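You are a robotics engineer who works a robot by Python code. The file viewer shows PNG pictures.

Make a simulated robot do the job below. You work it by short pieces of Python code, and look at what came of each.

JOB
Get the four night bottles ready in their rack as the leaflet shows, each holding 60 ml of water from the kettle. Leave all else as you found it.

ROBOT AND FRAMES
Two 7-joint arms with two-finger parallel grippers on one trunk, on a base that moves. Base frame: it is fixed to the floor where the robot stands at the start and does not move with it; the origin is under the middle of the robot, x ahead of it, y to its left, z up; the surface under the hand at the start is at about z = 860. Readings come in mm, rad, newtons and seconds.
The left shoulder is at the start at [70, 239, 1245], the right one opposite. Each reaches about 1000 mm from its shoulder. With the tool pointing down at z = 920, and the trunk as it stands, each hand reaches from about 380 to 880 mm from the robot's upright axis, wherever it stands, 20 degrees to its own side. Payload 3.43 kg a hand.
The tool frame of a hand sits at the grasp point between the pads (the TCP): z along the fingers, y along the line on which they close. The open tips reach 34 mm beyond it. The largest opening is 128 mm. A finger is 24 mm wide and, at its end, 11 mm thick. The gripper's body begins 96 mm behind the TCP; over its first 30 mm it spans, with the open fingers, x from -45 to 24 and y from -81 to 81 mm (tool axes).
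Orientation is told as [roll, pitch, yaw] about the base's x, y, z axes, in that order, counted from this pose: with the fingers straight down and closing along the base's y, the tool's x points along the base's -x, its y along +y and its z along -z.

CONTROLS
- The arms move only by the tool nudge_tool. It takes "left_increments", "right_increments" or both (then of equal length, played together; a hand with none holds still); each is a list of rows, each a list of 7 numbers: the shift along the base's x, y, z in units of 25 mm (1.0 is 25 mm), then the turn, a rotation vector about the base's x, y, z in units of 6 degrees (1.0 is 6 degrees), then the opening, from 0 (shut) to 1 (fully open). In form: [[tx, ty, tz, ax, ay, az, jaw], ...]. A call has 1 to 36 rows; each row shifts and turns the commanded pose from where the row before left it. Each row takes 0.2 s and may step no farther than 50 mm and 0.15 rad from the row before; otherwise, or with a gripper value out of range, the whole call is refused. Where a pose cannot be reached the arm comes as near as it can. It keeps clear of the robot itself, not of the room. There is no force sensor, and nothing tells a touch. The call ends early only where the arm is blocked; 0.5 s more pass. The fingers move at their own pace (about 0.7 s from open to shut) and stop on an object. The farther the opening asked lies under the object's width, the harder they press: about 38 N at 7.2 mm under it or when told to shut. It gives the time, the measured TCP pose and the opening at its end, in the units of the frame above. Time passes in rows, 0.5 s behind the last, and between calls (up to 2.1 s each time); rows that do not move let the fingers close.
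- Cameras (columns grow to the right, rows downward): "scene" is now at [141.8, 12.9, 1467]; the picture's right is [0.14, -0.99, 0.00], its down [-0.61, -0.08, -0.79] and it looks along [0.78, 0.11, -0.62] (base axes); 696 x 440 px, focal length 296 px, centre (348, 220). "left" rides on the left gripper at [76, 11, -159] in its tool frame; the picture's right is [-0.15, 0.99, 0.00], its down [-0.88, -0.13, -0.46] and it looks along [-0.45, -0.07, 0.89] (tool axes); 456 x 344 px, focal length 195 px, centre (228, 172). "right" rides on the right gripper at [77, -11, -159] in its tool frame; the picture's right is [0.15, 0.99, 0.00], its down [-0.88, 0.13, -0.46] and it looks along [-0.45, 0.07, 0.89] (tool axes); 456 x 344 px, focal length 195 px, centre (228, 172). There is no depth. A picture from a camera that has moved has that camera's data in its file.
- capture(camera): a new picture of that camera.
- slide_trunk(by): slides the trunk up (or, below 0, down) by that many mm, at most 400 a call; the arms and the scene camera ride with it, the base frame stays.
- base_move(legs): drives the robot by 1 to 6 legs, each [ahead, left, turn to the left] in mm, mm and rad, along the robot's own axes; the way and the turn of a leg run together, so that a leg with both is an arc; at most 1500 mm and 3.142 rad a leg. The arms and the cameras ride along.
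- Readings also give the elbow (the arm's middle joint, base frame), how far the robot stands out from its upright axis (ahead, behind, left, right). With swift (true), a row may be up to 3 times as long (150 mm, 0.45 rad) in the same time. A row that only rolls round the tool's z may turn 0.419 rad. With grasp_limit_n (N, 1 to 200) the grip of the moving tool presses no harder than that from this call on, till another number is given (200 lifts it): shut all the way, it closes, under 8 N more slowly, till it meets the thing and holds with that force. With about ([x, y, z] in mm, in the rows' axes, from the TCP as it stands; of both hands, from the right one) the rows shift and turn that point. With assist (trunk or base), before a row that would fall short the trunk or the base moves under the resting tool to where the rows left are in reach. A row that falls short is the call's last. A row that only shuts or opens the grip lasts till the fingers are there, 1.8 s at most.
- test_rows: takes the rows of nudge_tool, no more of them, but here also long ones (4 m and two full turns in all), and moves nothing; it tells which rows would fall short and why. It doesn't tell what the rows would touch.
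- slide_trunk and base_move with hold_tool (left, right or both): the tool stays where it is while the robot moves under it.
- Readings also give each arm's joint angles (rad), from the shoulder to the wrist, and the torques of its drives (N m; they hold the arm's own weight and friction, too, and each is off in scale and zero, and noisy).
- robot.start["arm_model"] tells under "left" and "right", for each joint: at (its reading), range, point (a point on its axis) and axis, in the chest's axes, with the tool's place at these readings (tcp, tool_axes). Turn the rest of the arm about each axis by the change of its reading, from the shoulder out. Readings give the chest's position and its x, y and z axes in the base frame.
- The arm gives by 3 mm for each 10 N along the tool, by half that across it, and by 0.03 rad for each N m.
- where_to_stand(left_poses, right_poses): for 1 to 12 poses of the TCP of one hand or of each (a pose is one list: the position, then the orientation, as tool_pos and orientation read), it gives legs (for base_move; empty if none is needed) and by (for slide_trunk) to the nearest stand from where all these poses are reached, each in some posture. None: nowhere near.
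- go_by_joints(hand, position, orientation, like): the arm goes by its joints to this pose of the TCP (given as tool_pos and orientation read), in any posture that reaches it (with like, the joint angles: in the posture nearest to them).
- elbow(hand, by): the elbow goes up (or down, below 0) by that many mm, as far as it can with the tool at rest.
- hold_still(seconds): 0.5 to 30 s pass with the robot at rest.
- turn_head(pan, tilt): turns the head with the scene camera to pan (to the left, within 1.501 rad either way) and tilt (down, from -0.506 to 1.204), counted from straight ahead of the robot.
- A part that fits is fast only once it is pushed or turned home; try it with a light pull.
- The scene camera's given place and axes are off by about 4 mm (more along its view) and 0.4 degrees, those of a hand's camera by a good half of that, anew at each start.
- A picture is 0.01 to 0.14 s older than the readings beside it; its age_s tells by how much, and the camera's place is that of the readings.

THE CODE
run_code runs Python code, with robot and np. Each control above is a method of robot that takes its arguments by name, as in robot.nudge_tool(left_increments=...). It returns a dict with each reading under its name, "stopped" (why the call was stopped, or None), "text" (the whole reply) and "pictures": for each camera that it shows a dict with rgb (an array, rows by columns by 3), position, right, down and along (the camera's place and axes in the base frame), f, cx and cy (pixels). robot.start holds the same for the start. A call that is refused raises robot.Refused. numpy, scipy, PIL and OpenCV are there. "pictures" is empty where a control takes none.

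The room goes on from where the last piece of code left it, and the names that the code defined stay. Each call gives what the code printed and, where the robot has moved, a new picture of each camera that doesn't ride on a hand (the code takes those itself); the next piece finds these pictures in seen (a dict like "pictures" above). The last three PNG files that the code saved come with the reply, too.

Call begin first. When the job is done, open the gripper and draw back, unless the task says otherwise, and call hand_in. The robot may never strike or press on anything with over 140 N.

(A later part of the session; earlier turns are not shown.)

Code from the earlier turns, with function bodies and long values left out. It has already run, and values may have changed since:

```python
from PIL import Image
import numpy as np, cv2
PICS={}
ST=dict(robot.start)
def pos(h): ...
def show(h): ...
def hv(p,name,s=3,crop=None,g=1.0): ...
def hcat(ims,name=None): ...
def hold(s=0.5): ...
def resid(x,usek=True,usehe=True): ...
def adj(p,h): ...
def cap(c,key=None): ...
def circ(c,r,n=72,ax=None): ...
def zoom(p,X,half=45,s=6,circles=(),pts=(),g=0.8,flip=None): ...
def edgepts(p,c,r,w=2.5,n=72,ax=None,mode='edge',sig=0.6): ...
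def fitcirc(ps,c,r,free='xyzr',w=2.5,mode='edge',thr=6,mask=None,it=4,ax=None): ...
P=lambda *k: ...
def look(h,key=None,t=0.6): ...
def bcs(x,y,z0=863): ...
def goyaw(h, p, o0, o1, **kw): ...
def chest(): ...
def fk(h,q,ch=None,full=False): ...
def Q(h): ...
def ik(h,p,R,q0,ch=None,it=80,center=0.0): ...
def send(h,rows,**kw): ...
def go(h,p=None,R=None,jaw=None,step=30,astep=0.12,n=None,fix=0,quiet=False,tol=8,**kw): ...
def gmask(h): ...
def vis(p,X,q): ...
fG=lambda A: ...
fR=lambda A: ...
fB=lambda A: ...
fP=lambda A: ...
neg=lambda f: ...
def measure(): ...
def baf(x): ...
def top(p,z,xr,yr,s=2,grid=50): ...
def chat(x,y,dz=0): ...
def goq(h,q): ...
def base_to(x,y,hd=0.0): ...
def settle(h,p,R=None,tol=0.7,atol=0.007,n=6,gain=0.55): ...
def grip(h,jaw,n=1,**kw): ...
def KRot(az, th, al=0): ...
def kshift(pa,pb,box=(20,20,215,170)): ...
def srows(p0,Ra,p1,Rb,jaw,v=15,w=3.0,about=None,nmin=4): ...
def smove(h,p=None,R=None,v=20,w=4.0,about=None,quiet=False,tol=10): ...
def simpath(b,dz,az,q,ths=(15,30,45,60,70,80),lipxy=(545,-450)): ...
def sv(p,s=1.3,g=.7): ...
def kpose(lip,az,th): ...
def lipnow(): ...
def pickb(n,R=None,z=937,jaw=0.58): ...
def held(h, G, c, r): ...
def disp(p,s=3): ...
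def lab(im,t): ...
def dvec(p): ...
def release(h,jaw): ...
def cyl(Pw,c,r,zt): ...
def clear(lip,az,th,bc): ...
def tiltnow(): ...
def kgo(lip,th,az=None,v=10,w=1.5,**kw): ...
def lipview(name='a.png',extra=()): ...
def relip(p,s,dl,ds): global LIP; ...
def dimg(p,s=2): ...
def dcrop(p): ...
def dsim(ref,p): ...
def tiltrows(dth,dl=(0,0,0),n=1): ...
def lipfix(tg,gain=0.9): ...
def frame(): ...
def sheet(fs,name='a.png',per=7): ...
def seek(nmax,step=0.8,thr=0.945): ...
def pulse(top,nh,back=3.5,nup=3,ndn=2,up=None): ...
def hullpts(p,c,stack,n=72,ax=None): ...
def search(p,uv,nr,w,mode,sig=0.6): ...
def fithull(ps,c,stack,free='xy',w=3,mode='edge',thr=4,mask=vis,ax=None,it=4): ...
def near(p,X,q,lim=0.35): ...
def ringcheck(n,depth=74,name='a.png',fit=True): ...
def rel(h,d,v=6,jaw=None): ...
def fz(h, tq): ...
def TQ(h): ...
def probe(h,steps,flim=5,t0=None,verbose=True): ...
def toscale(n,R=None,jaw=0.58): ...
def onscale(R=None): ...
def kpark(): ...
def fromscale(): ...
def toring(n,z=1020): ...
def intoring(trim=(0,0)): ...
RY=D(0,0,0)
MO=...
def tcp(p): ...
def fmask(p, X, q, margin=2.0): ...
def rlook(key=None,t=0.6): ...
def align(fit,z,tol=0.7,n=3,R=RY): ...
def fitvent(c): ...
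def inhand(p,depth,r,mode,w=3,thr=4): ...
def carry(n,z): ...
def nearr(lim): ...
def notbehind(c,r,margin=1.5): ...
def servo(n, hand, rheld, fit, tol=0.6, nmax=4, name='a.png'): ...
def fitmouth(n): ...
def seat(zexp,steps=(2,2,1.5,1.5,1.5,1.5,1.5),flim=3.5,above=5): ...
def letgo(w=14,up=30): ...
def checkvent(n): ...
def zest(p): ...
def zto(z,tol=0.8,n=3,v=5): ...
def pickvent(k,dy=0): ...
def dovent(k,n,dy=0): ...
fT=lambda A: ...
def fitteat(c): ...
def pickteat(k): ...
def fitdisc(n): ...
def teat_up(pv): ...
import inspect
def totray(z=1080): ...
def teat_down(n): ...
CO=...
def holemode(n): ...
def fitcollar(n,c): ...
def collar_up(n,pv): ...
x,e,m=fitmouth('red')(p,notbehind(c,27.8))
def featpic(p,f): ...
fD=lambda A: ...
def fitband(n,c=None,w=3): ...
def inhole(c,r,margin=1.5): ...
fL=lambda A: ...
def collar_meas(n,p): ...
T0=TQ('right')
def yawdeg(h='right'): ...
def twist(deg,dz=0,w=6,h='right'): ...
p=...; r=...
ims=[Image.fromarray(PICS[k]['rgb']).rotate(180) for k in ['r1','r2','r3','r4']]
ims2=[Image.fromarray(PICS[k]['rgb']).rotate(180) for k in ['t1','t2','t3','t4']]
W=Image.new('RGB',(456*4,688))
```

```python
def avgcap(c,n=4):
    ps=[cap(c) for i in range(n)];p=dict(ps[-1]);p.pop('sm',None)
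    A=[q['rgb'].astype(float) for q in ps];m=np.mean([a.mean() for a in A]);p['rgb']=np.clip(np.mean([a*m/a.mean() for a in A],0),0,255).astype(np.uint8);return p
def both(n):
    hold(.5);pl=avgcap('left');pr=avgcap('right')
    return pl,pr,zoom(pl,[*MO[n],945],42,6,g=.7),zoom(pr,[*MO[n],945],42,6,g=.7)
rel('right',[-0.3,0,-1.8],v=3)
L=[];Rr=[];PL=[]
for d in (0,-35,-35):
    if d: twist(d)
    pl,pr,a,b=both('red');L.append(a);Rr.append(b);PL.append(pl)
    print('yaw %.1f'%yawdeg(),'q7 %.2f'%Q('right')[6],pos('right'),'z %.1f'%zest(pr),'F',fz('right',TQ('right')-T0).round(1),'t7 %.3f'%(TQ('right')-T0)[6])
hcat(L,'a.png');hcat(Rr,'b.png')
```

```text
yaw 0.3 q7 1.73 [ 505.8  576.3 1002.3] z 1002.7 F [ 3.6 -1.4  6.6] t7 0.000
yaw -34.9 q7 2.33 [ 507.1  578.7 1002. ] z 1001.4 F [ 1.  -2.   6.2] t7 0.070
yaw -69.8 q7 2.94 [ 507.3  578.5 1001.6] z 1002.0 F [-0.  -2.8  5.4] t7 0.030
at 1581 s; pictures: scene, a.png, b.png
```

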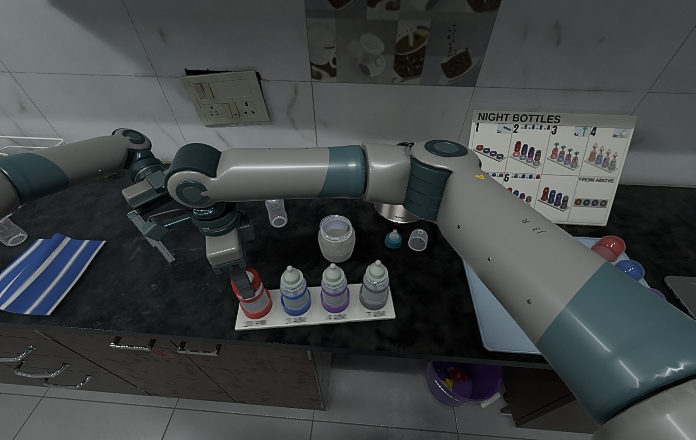

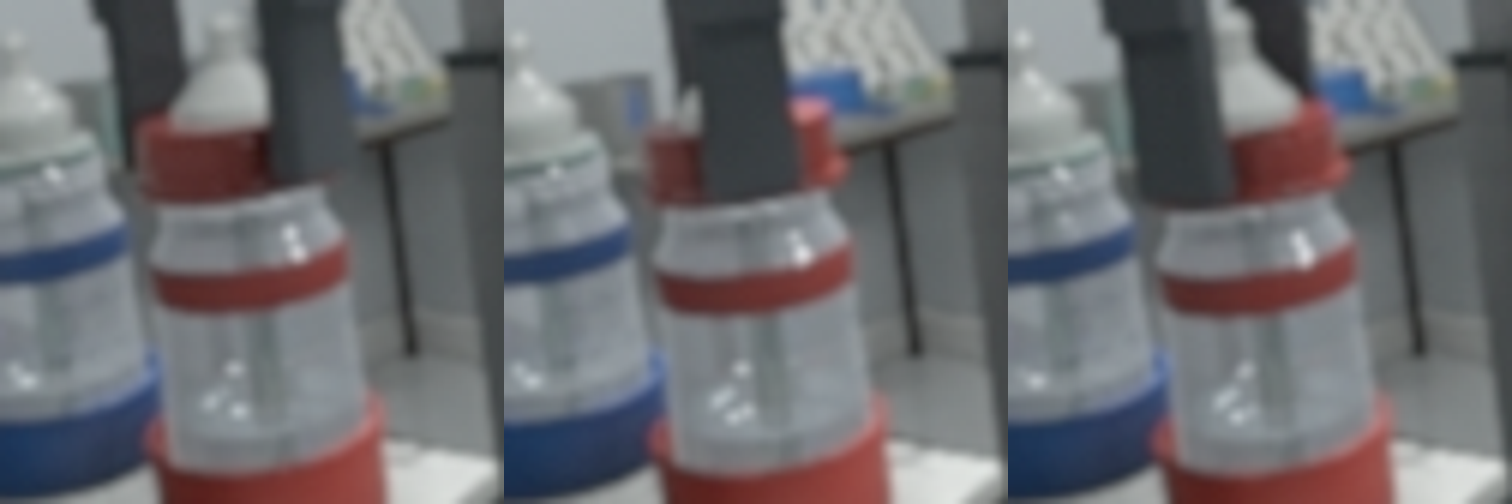

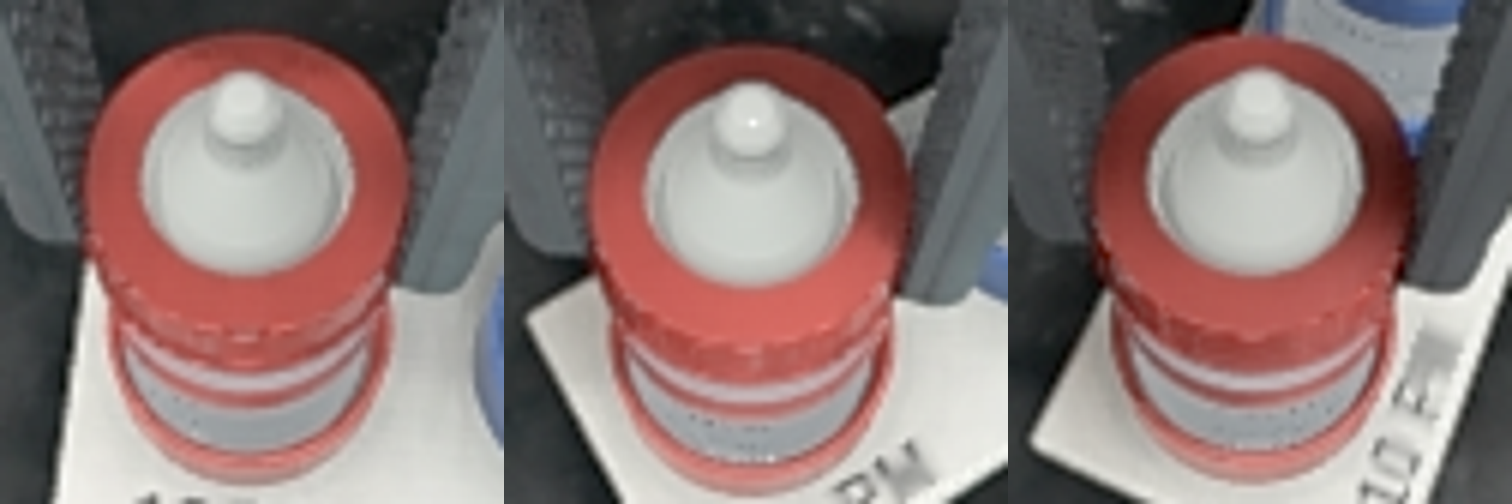

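```python
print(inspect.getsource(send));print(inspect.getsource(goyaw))
rel('right',[0,0,1.5],v=3);grip('right',57/128);grip('right',64/128);hold(.3)
zc=pos('right')[2];print(pos('right'))
r=twist(160,w=12);r=twist(90,w=12);print(r['stopped']);show('right');print(yawdeg())
p=rlook();x,e,m=fitcirc([p],[*MO['red'],980.7],16.95,'xy',w=4,mode=neg(fR),thr=4,mask=fmask);print(x,e,m,tcp(p))
hcat([zoom(p,x[:3],50,7,circles=[(x[:3],17),(x[:3],26.5)])],'a.png')
```

```text
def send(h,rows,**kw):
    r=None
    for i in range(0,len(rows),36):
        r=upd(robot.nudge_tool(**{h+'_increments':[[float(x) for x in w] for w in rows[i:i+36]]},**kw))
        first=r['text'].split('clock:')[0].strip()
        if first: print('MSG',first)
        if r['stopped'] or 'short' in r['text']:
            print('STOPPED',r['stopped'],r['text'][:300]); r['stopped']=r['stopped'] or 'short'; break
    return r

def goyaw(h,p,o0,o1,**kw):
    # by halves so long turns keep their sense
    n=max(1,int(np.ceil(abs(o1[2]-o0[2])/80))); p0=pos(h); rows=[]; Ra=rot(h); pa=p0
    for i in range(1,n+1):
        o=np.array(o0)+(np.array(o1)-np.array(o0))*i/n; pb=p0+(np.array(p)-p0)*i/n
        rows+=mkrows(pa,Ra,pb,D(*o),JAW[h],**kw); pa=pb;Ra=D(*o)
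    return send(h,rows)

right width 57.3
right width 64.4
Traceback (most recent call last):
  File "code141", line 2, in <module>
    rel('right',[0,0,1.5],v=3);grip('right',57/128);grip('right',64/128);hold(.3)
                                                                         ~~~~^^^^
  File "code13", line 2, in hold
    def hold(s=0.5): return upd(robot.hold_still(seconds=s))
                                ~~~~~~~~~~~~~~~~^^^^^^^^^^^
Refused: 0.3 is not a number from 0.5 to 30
at 1583 s; pictures: scene
```

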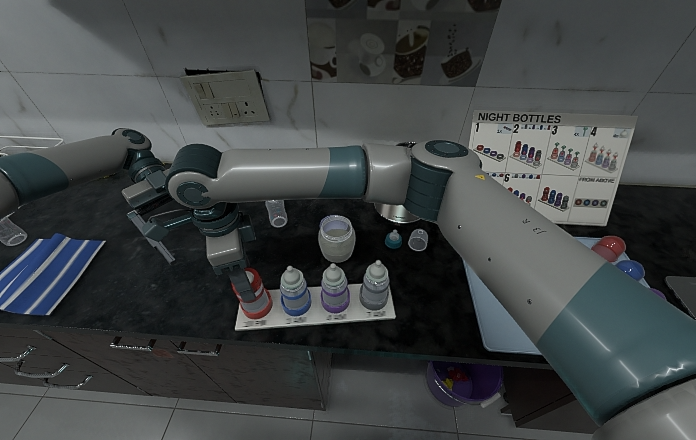

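```python
hold(.5);print(pos('right'))
for d in (85,85,80):
    r=twist(d,w=10);show('right');assert not r['stopped']
p=rlook();x,e,m=fitcirc([p],[*MO['red'],980.7],16.95,'xy',w=4,mode=neg(fR),thr=4,mask=fmask);print(x,e,m,tcp(p))
hcat([zoom(p,x[:3],50,7,circles=[(x[:3],17),(x[:3],26.5)])],'a.png')
```

```text
[ 506.1  578.5 1001.7]
right pos [ 506.1  578.3 1001.4] ori deg [ 0.    0.29 15.24] w 64.4 q [ 1.47 -0.18 -1.58  1.55  1.48 -1.58  1.46] elb [524.5, 234.1, 1240.3] t 1586.1
right pos [ 505.1  577.1 1000.5] ori deg [  0.     0.   100.32] w 64.4 q [ 1.5  -0.17 -1.6   1.56  1.49 -1.55 -0.01] elb [525.9, 235.0, 1249.7] t 1588.5
right pos [ 505.9  578.1 1001. ] ori deg [   0.29   -0.06 -180.02] w 64.4 q [ 1.51 -0.18 -1.63  1.55  1.51 -1.53 -1.41] elb [523.1, 237.9, 1255.4] t 1590.7
[505.59 578.18 980.7   16.95] 0.24499914564149208 58 [ 506.2   577.14 1000.26]
at 1591 s; pictures: scene, a.png
```

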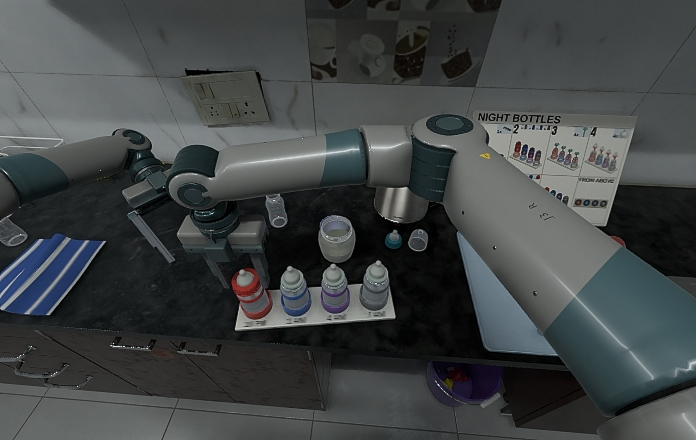

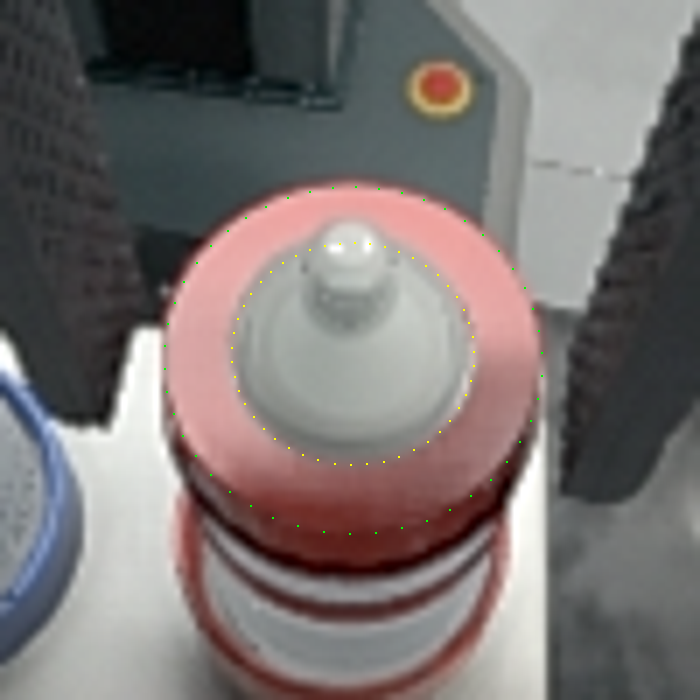

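```python
rel('right',[0,0,1.3]);hold(.5);T0=TQ('right');print(pos('right'))
grip('right',58/128);grip('right',0,1,grasp_limit_n=30);hold(.5);print(fz('right',TQ('right')-T0).round(1))
rel('right',[0,0,-2.7],v=3);hold(.5)
def stat(tag=''):
    print(tag,'yaw %.0f'%yawdeg(),'q7 %.2f'%Q('right')[6],pos('right'),'F',fz('right',TQ('right')-T0).round(1),'t7 %.2f'%TQ('right')[6],'w',ST['right_grip_width'])
stat();L=[];Rr=[]
for i in range(6):
    r=twist(-41.5,dz=-0.42,w=7);t7=TQ('right')[6];hold(.5);stat('t7 %.2f'%t7)
    pr=cap('right');Rr.append(zoom(pr,tcp(pr)-[0,0,55],40,4,g=.7))
    if r['stopped'] or abs(TQ('right')[6]-T0[6])>0.35: break
hcat(Rr,'a.png');pl=avgcap('left');hcat([zoom(PL[0],[*MO['red'],945],42,7,g=.7),zoom(pl,[*MO['red'],945],42,7,g=.7)],'b.png')
```

```text
[ 505.8  578.  1001. ]
right width 58.5
right width 52.3
[ 0.3 -0.3  2.3]
 yaw -180 q7 -1.41 [ 507.5  577.7 1003.1] F [-0.  -1.   7.5] t7 0.22 w 52.2
t7 0.15 yaw 139 q7 -0.69 [ 507.5  577.6 1002.2] F [-0.4 -1.3  7.3] t7 0.15 w 52.2
t7 0.20 yaw 97 q7 0.04 [ 504.9  578.1 1000.3] F [ 0.2 -1.7  7. ] t7 0.16 w 52.2
t7 0.24 yaw 56 q7 0.76 [505.2 577.9 999.8] F [1.9 0.2 7.1] t7 0.22 w 52.2
t7 0.17 yaw 14 q7 1.48 [505.7 577.7 998.4] F [ 1.1 -0.5  6.4] t7 0.21 w 52.2
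t7 0.20 yaw -28 q7 2.20 [504.6 579.3 998.8] F [ 3.1 -1.6  6.7] t7 0.21 w 52.2
t7 0.22 yaw -69 q7 2.92 [506.  578.6 998.4] F [ 2.2 -0.9  6.6] t7 0.04 w 52.2
at 1608 s; pictures: scene, a.png, b.png
```

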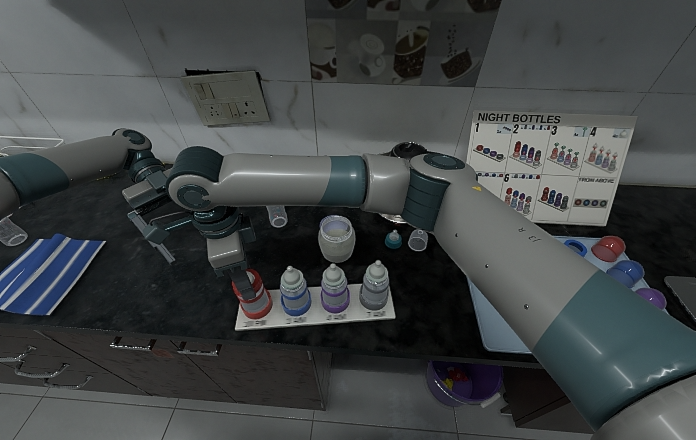

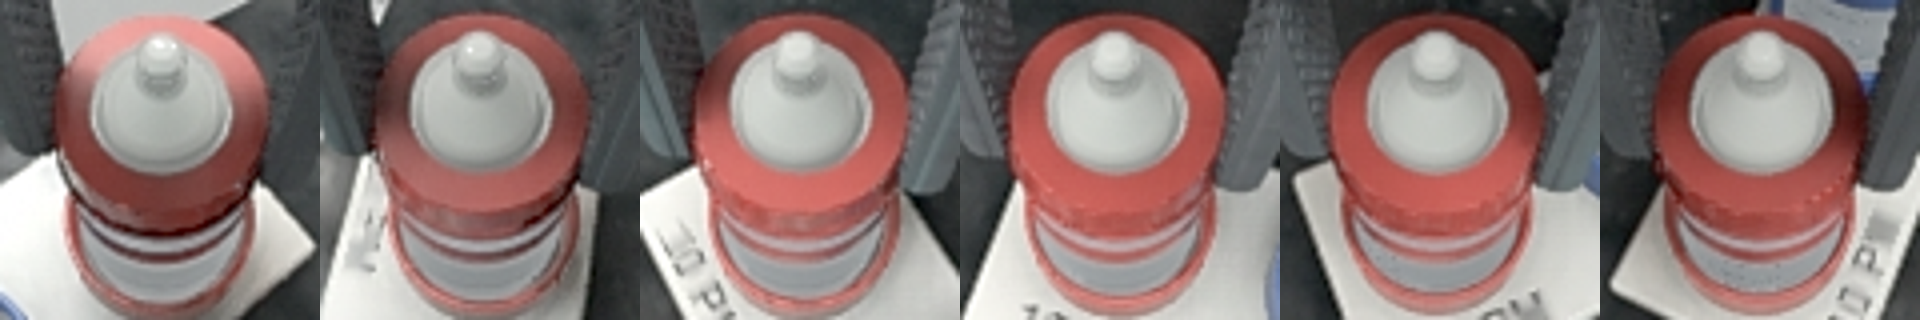

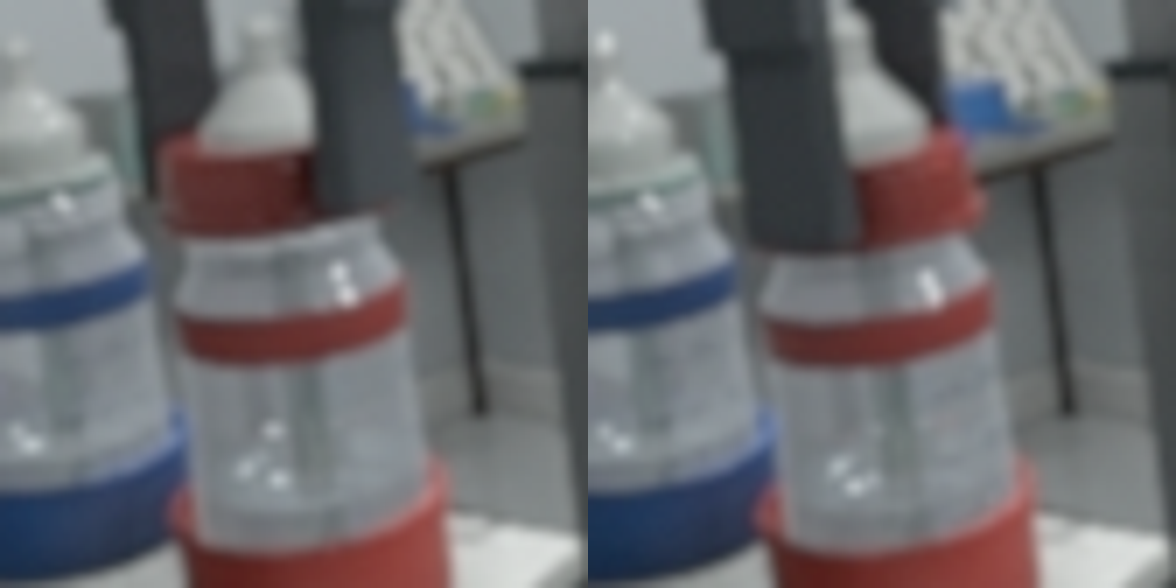

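```python
rel('right',[0,0,2],v=3);grip('right',57/128);grip('right',64/128);twist(69,w=10);show('right');show('left')
for j in robot.start['arm_model']['left']['joints'] if 'joints' in robot.start['arm_model']['left'] else []: print(j)
for pit in (-70,-60):
  for yw in (0,5):
    poses=[[MO[n][0]-dx,MO[n][1],927+dx*0.3,0,np.radians(pit),np.radians(yw)] for n in MO for dx in (18,90)]
    r=robot.where_to_stand(left_poses=poses);print(pit,yw,r['text'][:300])
```

```text
right width 57.3
right width 64.4
right pos [505.2 576.7 997.2] ori deg [-0.29 -0.06  0.23] w 64.4 q [ 1.41 -0.18 -1.53  1.55  1.41 -1.64  1.72] elb [520.2, 242.0, 1220.1] t 1611.4
left pos [ 601.5  698.1 1020.3] ori deg [   0.11  -62.05 -131.89] w 127.9 q [ 1.43  0.84 -1.77  1.11  2.57 -1.8  -2.07] elb [416.1, 906.8, 1236.0] t 1611.4
-70 0 legs: []
by: 100.0
-70 5 legs: []
by: 100.0
-60 0 legs: []
by: 100.0
-60 5 legs: []
by: 100.0
at 1611 s; pictures: scene
```

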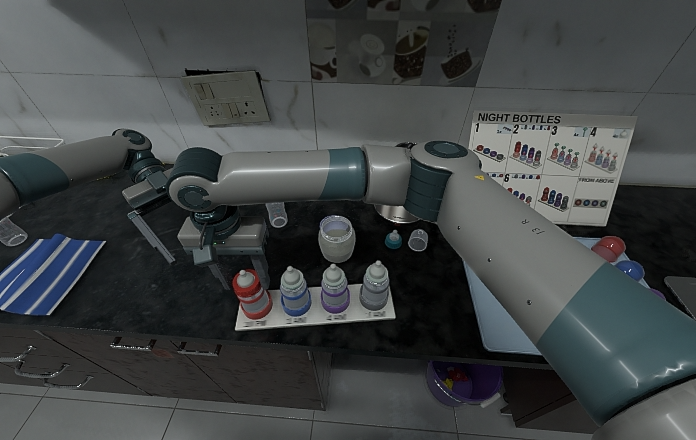

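```python
def pickcollar(n):
    c=np.r_[CO[n]+[0.3,1.5],881.5]
    go('right',[c[0],c[1],1050],RY,jaw=0.5,quiet=True);go('right',[c[0],c[1],935],RY,step=12,quiet=True)
    p,x=align(fitcollar(n,c),935,tol=1.0);ims=[zoom(p,x[:3],50,5,circles=[(x[:3],26.5),(x[:3],17)])]
    zto(902)
    p,x=align(fitcollar(n,x[:3]),902,tol=0.9,n=3);p=zto(902,tol=1.0)
    ims.append(zoom(p,x[:3],50,5,circles=[(x[:3],26.5),(x[:3],17)]))
    t0=TQ('right')
    grip('right',0.47);grip('right',0.0,1,grasp_limit_n=30);hold(0.5);print('F',fz('right',TQ('right')-t0))
    pv=rlook();ims.append(zoom(pv,x[:3],50,5));hcat(ims,'a.png');print(zest(pv))
    assert 50.5<ST['right_grip_width']<54,'bad grip'
    return pv
rel('right',[0,0,50],v=8);totray()
pv=pickcollar('blue')
```

```text
target [ 672.2 -225.3  881.5] off [-1.6 -1. ] z 934.7
   target [ 672.6 -225.4  881.5] off [-0.5 -0.8] z 935.6
   target [ 672.6 -225.5  881.5] off [ 1.9 -1.2] z 903.2
   target [ 673.5 -225.6  881.5] off [0.1 0.2] z 902.4
right width 60.2
right width 52.5
F [-0.6   0.07  1.08]
902.2101416243088
at 1635 s; pictures: scene, a.png
```

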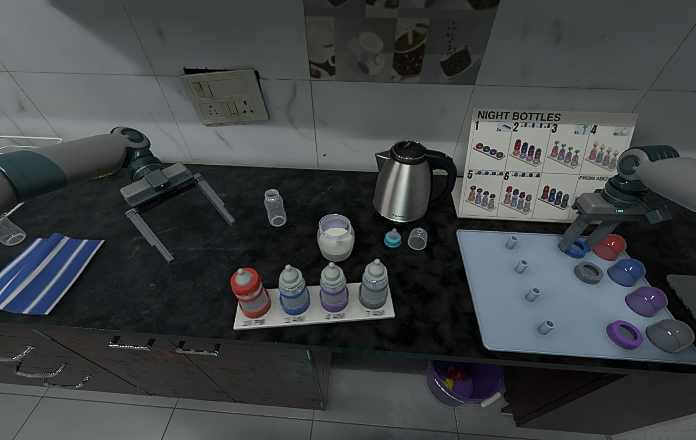

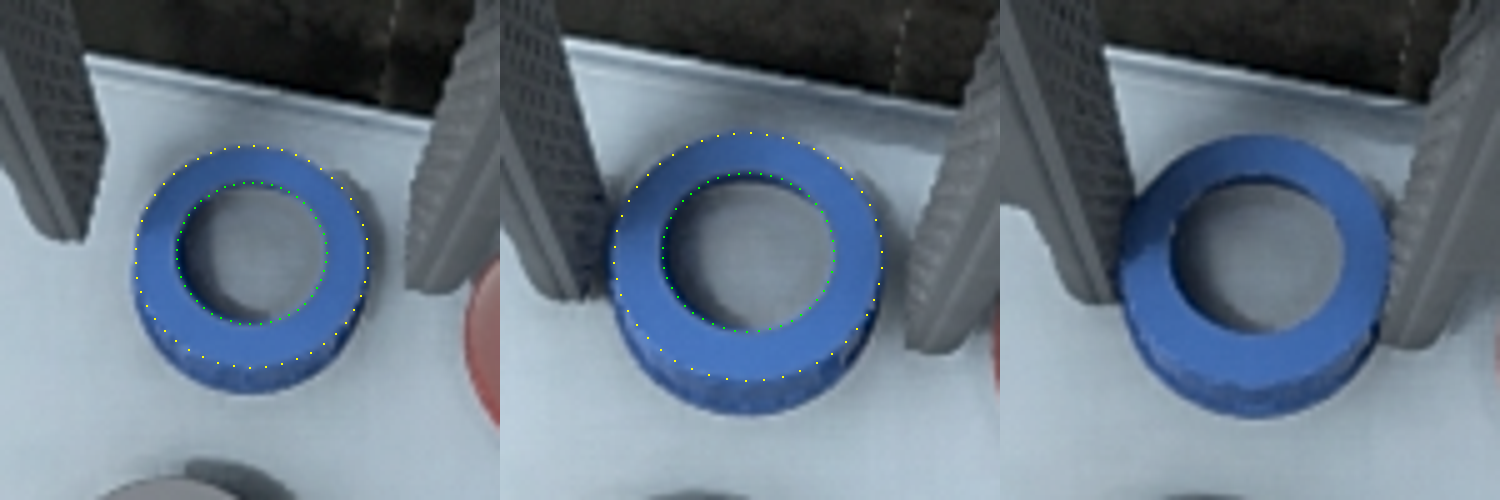

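```python
def collar_servo(n,tol=0.6,nmax=3):
    ims=[]
    for i in range(nmax):
        p=rlook();c,xb,xf,im=collar_meas(n,p);ims.append(im)
        db=xb[:2]-c[:2]-[1.3,1.2];df=xf[:2]-c[:2]-[0.6,-0.2];d=(db+df)/2;print('   d',d.round(1),'band',db.round(1),'flange',df.round(1))
        if np.linalg.norm(d)<tol or i==nmax-1: break
        assert np.linalg.norm(d)<6 and np.linalg.norm(db-df)<4
        rel('right',[d[0]*0.8,d[1]*0.8,0])
    return ims[-1]
def collar_over(n):
    carry(n,1058);a=collar_servo(n,tol=1.2,nmax=2);rel('right',[0,0,-(zest(rlook())-1026)],v=4);b=collar_servo(n);hcat([a,b],'c.png')
    hcat([zoom(cap('left'),[*MO[n],965],36,9,g=.7)],'b.png')
HT=collar_up('blue',pv);print(HT);collar_over('blue')
```

```text
in hand [ 0.51 -0.04 20.71] [ 0.85 -0.2  20.71] 0.1234440711365252 0.1271741343103359 72 72
[ 0.68 -0.12 39.21]
right pos [ 511.2  489.  1058.5] ori deg [ 0.06 -0.11  0.06] w 52.5 q [ 1.53  0.03 -1.48  1.8   1.54 -1.67  1.77] elb [538.5, 151.3, 1263.1] t 1651.0
held [ 509.9  487.7 1020. ] band off [4.8 0.1] 0.11 20 flange off [ 5.2 -1.2] 0.11 22
   d [ 4.  -1.1] band [ 3.5 -1.1] flange [ 4.6 -1. ]
held [ 513.5  488.1 1018.9] band off [1.7 0.7] 0.01 19 flange off [ 1.8 -0.7] 0.13 37
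   d [ 0.8 -0.5] band [ 0.4 -0.5] flange [ 1.2 -0.5]
held [511.6 487.4 985.2] band off [3.4 1.6] 0.12 22 flange off [3.6 0.2] 0.12 19
   d [2.6 0.4] band [2.1 0.4] flange [3.  0.4]
held [514.4 487.9 984.7] band off [-0.1  0.4] 0.12 21 flange off [-0.2 -1. ] 0.01 21
   d [-1.1 -0.8] band [-1.4 -0.8] flange [-0.8 -0.8]
held [514.2 488.6 984.6] band off [1.3 0.7] 0.09 20 flange off [ 1.3 -0.7] 0.12 20
   d [ 0.3 -0.5] band [-0.  -0.5] flange [ 0.7 -0.5]
at 1659 s; pictures: scene, c.png, b.png
```

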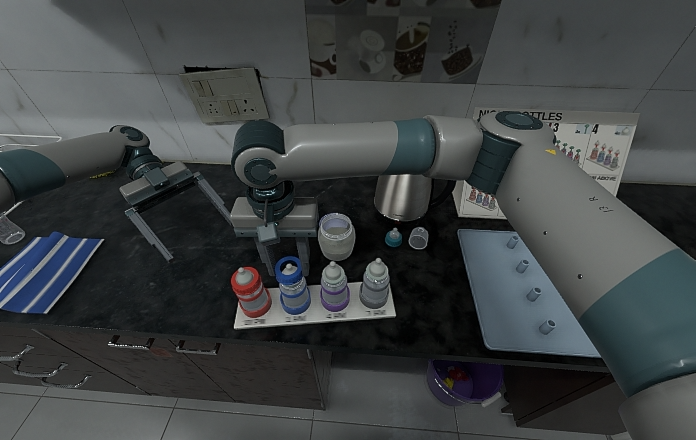

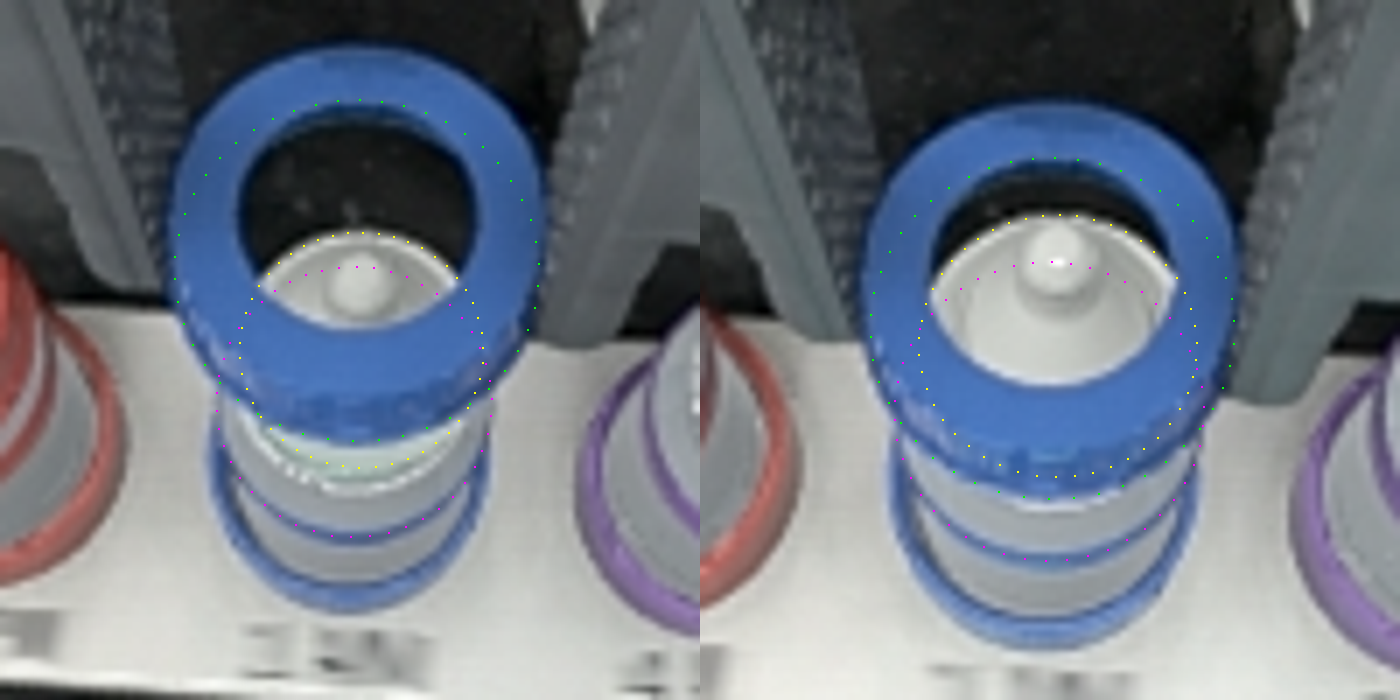

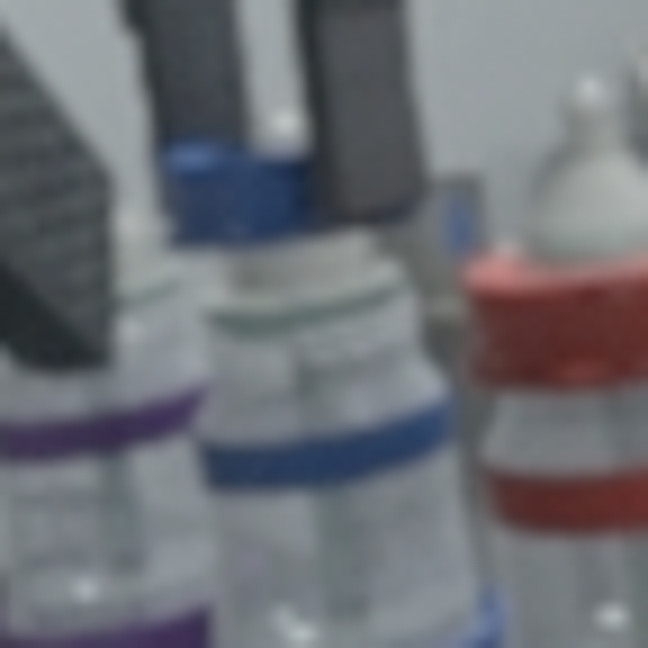

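```python
def collar_down(n):
    global T0
    rel('right',[0,0,-(zest(rlook())-1017)],v=3);hold(.5)
    T0=TQ('right');hit=probe('right',(2,2,2,2,2,2,1.5,1.5,1.5,1.5,1.5),flim=4,t0=T0)
    p=rlook();print(hit,zest(p))
    hcat([zoom(p,[*MO[n],975],50,6),zoom(cap('left'),[*MO[n],965],33,9,g=.7)],'a.png');return zest(p)
z=collar_down('blue')
```

```text
cmd 1014.9 [ 514.3  487.4 1015.8] F [ 0.2 -0.1  0. ] w 52.5
cmd 1012.9 [ 515.7  488.2 1013.6] F [ 0.3  0.5 -0. ] w 52.5
cmd 1010.9 [ 515.5  487.  1011.3] F [ 1.1  0.3 -1. ] w 52.5
cmd 1008.9 [ 516.4  486.5 1009.2] F [ 0.4  0.2 -0.4] w 52.5
cmd 1006.9 [ 514.1  488.6 1007.8] F [ 0.3  0.5 -0.1] w 52.5
cmd 1004.9 [ 514.6  488.2 1004.6] F [-0.3  0.5 -0.9] w 52.5
cmd 1003.4 [ 515.4  489.5 1003.1] F [-0.1  0.3 -1.8] w 52.5
cmd 1001.9 [ 515.1  487.8 1002.6] F [1.6 1.2 2.9] w 52.5
cmd 1000.4 [ 515.2  487.4 1002.6] F [1.2 2.1 3.3] w 52.5
cmd 998.9 [ 514.1  487.9 1002.9] F [0.4 2.5 6.6] w 52.5
True 1002.9424680408958
at 1672 s; pictures: scene, a.png
```

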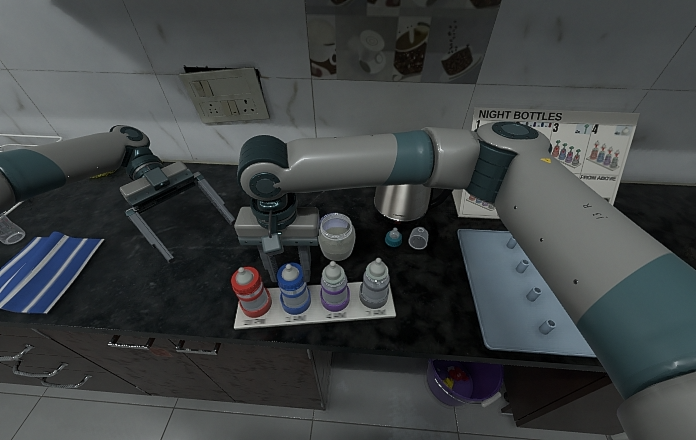

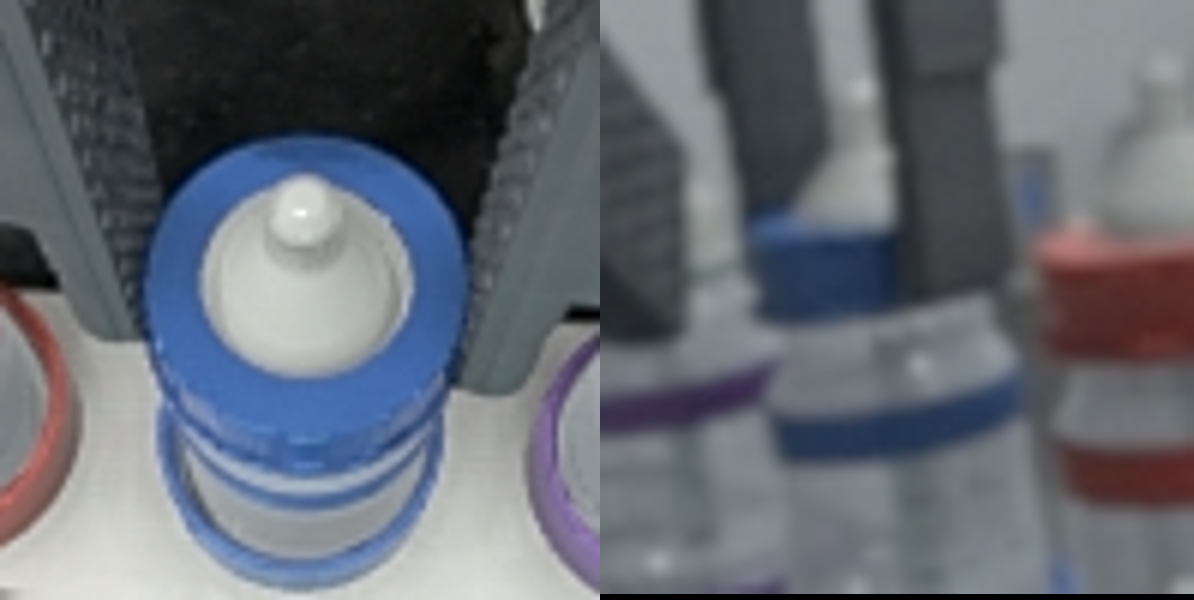

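```python
def screw(total,stepdeg=41.5,pitch=4.2,tlim=0.45,pics=None):
    n=int(round(total/stepdeg))
    for i in range(n):
        d=total/n;r=twist(-d,dz=-pitch*d/360,w=7);t7=TQ('right')[6];hold(.5);stat('t7 %.2f'%t7)
        if pics is not None: pr=cap('right');pics.append(zoom(pr,tcp(pr)-[0,0,55],40,3,g=.7))
        F=fz('right',TQ('right')-T0)
        if r['stopped'] or abs(t7)>tlim: return False
        if F[2]<4.5: rel('right',[0,0,-0.8])
        if F[2]>13: rel('right',[0,0,1.0])
    return True
def regrip(n,back,ztop,press=2.7):
    global T0
    rel('right',[0,0,2.3],v=3);grip('right',57/128);grip('right',64/128)
    k=int(np.ceil(back/90))
    for i in range(k):
        r=twist(back/k,w=10);assert not r['stopped']
    for i in range(2):
        p=rlook();x,e,m=fitcirc([p],[*MO[n],ztop],16.95,'xy',w=4,mode=holemode(n),thr=4,mask=fmask);d=x[:3]+[0,0,21]-(tcp(p)+p['tp'])/2;d[:2]=x[:2]-tcp(p)[:2];print('   collar',x.round(1),round(e,2),m,'off',d.round(1))
        if np.linalg.norm(d[:2])<1.3 and abs(d[2])<1.2 or i==1: break
        assert np.linalg.norm(d)<6;rel('right',d*0.8)
    T0=TQ('right');grip('right',58/128);grip('right',0,1,grasp_limit_n=30);assert 50.5<ST['right_grip_width']<55.5
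    rel('right',[0,0,-press],v=3);hold(.5);stat('gripped')
Rr=[];screw(68,34,pics=Rr);regrip('blue',248,981);screw(248,pics=Rr);hcat(Rr,'a.png')
hcat([zoom(avgcap('left'),[*MO['blue'],950],40,9,g=.7)],'b.png')
```

```text
t7 0.30 yaw -34 q7 2.33 [ 515.6  487.3 1003.2] F [ 0.6 -0.5  8.6] t7 0.18 w 52.5
t7 0.20 yaw -68 q7 2.92 [ 515.4  487.7 1002.9] F [ 0.4  2.3 10. ] t7 0.24 w 52.5
right width 56.8
right width 63.8
   collar [513.1 487.9 981.   17. ] 0.35 65 off [-2.3  0.   0.6]
   collar [512.3 487.1 981.   17. ] 0.42 65 off [-0.5  1.5  0.1]
right width 57.8
right width 52.5
gripped yaw -180 q7 -1.39 [ 512.3  488.5 1002.7] F [ 0.2 -0.8  6.6] t7 0.05 w 52.5
t7 0.24 yaw 139 q7 -0.67 [ 513.4  489.  1001.1] F [-0.2 -0.2 10.5] t7 0.21 w 52.5
t7 0.25 yaw 98 q7 0.05 [ 513.3  488.7 1000.7] F [1.7 1.3 9.4] t7 0.16 w 52.5
t7 0.18 yaw 56 q7 0.77 [ 513.7  488.3 1000.4] F [ 2.8 -1.   8.6] t7 0.15 w 52.5
t7 0.21 yaw 15 q7 1.48 [ 513.7  487.8 1002.3] F [3.3 1.8 9.1] t7 0.20 w 52.5
t7 0.22 yaw -26 q7 2.19 [ 514.1  488.  1001.8] F [ 1.8 -1.4 11.9] t7 0.21 w 52.5
t7 0.11 yaw -68 q7 2.90 [513.9 488.6 999.6] F [ 1.3 -2.1 10.6] t7 0.19 w 52.5
at 1702 s; pictures: scene, a.png, b.png
```

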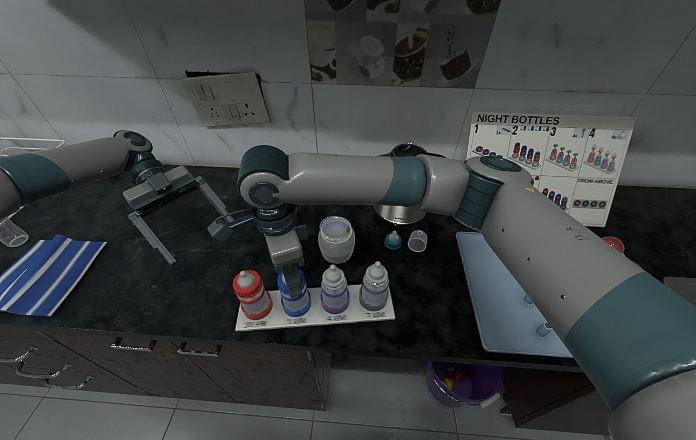

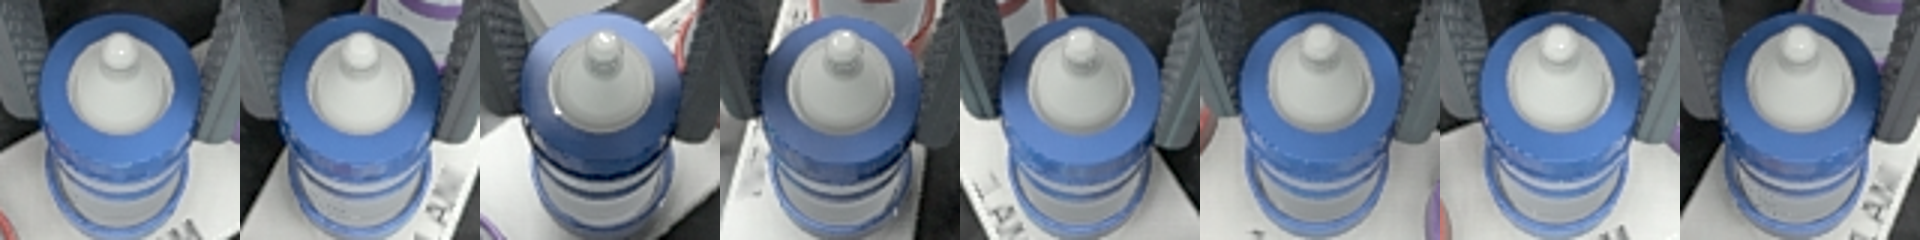

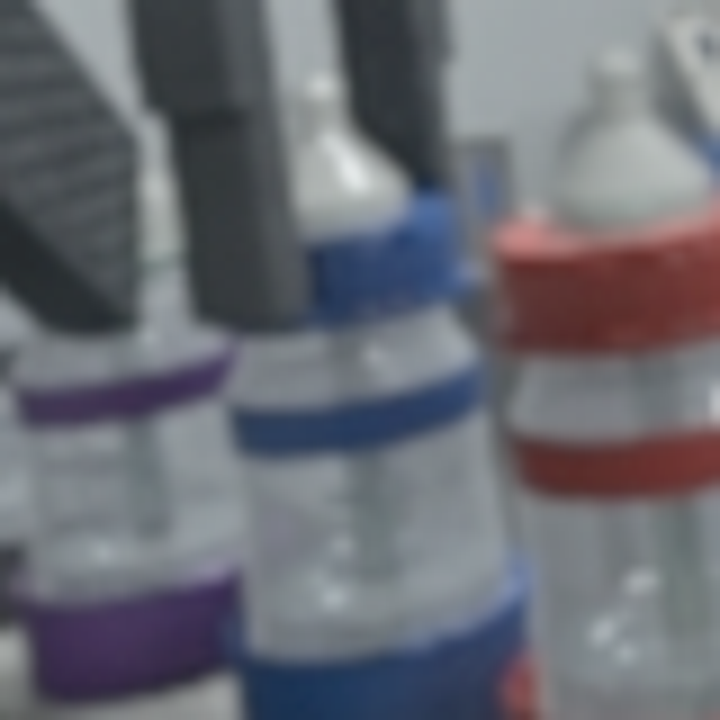

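```python
def collar_leave(back=68):
    rel('right',[0,0,2.8],v=3);grip('right',57/128);grip('right',64/128);rel('right',[0,0,52],v=8);twist(back,w=10)
collar_leave();totray()
pv=pickcollar('purple')
HT=collar_up('purple',pv);print(HT);collar_over('purple')
```

```text
right width 57.3
right width 64.3
   target [ 443.5 -210.4  881.5] off [-0.2  0.7] z 934.1
   target [ 442.9 -209.   881.5] off [-1.3  1.9] z 901.5
   target [ 441.9 -210.   881.5] off [-0.5 -0.2] z 900.9
right width 60.3
right width 52.6
F [-0.71  0.7  -0.56]
902.0059100004187
in hand [-0.12 -0.41 20.51] [ 0.12 -0.27 20.51] 0.005377440855071242 0.12483204076277378 72 71
[-0.   -0.34 39.01]
right pos [ 520.1  400.1 1057.9] ori deg [-0.11  0.17  0.29] w 52.6 q [ 1.5   0.23 -1.44  1.96  1.55 -1.7   1.72] elb [534.9, 65.6, 1250.8] t 1740.7
held [ 518.6  400.3 1017. ] band off [3.4 2.1] 0.01 21 flange off [1.7 2.2] 0.1 32
   d [1.6 1.6] band [2.1 0.9] flange [1.1 2.4]
held [ 519.3  402.5 1018.2] band off [ 2.2 -0.4] 0.02 22 flange off [ 0.7 -0. ] 0.11 35
   d [ 0.5 -0.7] band [ 0.9 -1.6] flange [0.1 0.2]
held [519.8 401.  988. ] band off [4.  1.6] 0.02 19 flange off [2.8 1.8] 0.09 21
   d [2.4 1.2] band [2.7 0.4] flange [2.2 2. ]
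held [520.6 402.1 987.6] band off [2.  0.2] 0.05 19 flange off [0.7 0.5] 0.08 22
   d [ 0.4 -0.2] band [ 0.7 -1. ] flange [0.1 0.7]
at 1747 s; pictures: scene, a.png, c.png, b.png
```

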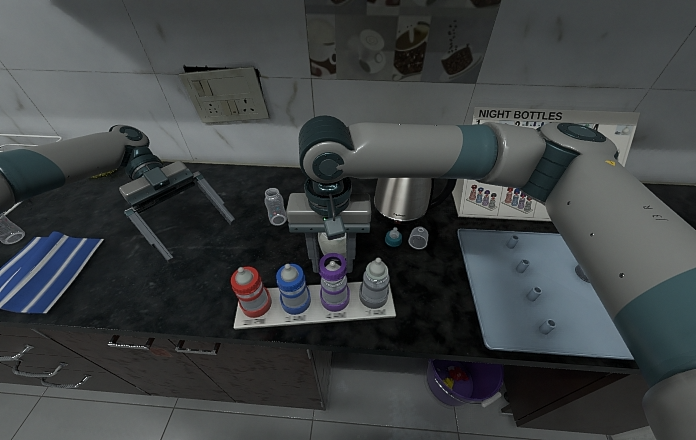

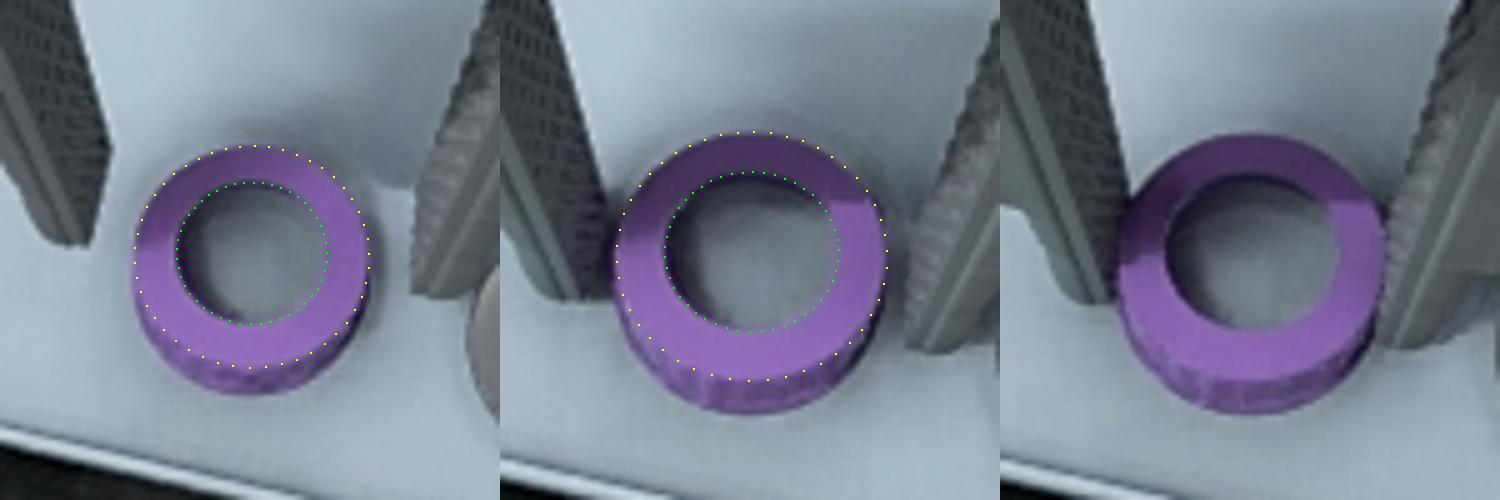

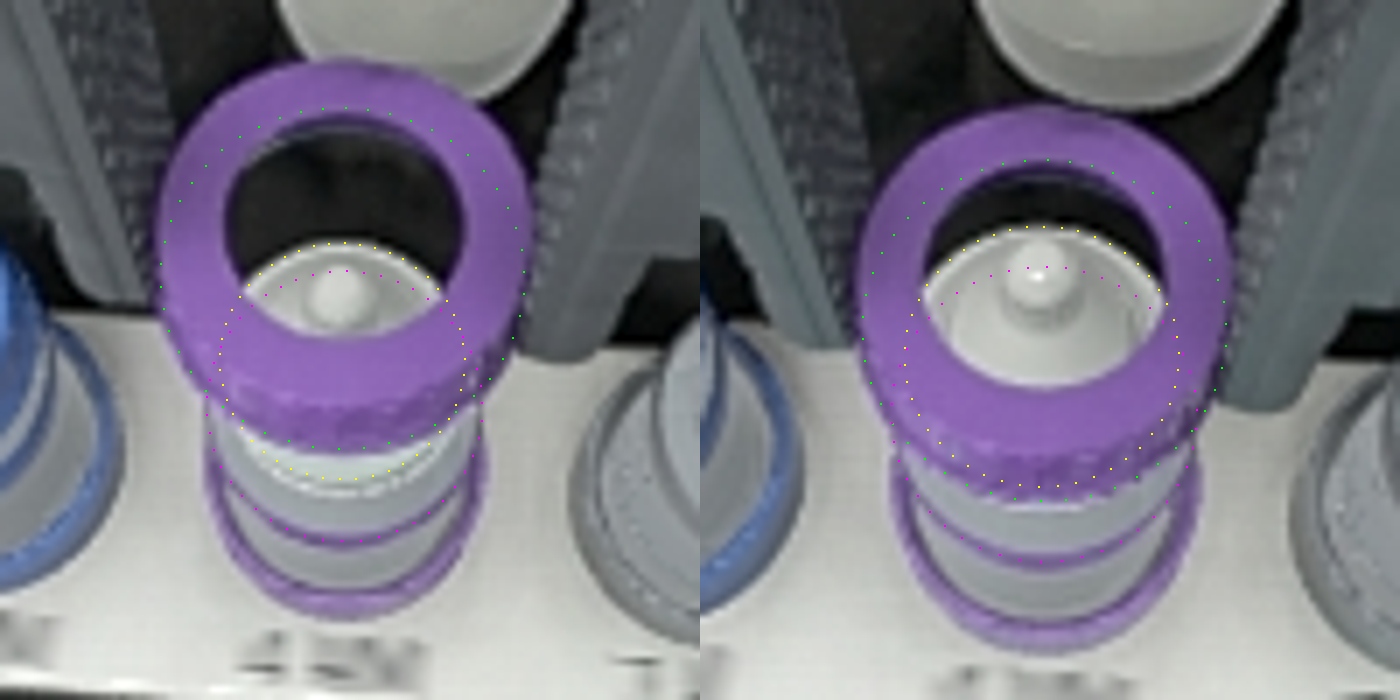

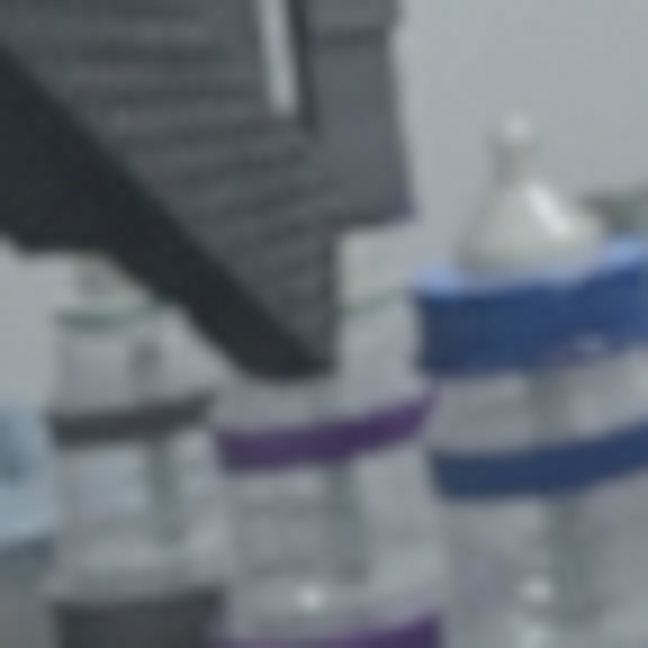

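```python
z=collar_down('purple')
if z<1005:
    rel('right',[0,0,-1]);Rr=[];screw(68,34,pics=Rr)
```

```text
cmd 1015.1 [ 522.4  402.6 1015.4] F [-0.1  0.3  0.4] w 52.6
cmd 1013.1 [ 522.1  403.4 1013.8] F [-0.2 -0.3  1.3] w 52.6
cmd 1011.1 [ 521.9  402.5 1010.4] F [-0.2 -0.2  1.7] w 52.6
cmd 1009.1 [ 522.6  403.4 1009. ] F [-0.2  0.4 -0. ] w 52.6
cmd 1007.1 [ 522.3  402.8 1007.7] F [ 0.7  0.5 -0.2] w 52.6
cmd 1005.1 [ 522.5  403.  1006.2] F [0.5 0.3 1.2] w 52.6
cmd 1003.6 [ 522.7  403.1 1003.7] F [ 0.1 -0.2  0.3] w 52.6
cmd 1002.1 [ 522.   403.6 1002.6] F [-0.1 -0.4  0.9] w 52.6
cmd 1000.6 [ 521.9  403.6 1002.5] F [-0.7 -0.3  5.1] w 52.6
True 1002.6973787050442
t7 0.20 yaw -34 q7 2.29 [ 522.9  401.7 1003.1] F [-0.4 -1.1  8.1] t7 0.26 w 52.6
t7 0.17 yaw -68 q7 2.88 [ 522.8  401.3 1002.8] F [-0.7 -1.7  9. ] t7 0.17 w 52.6
at 1762 s; pictures: scene, a.png
```

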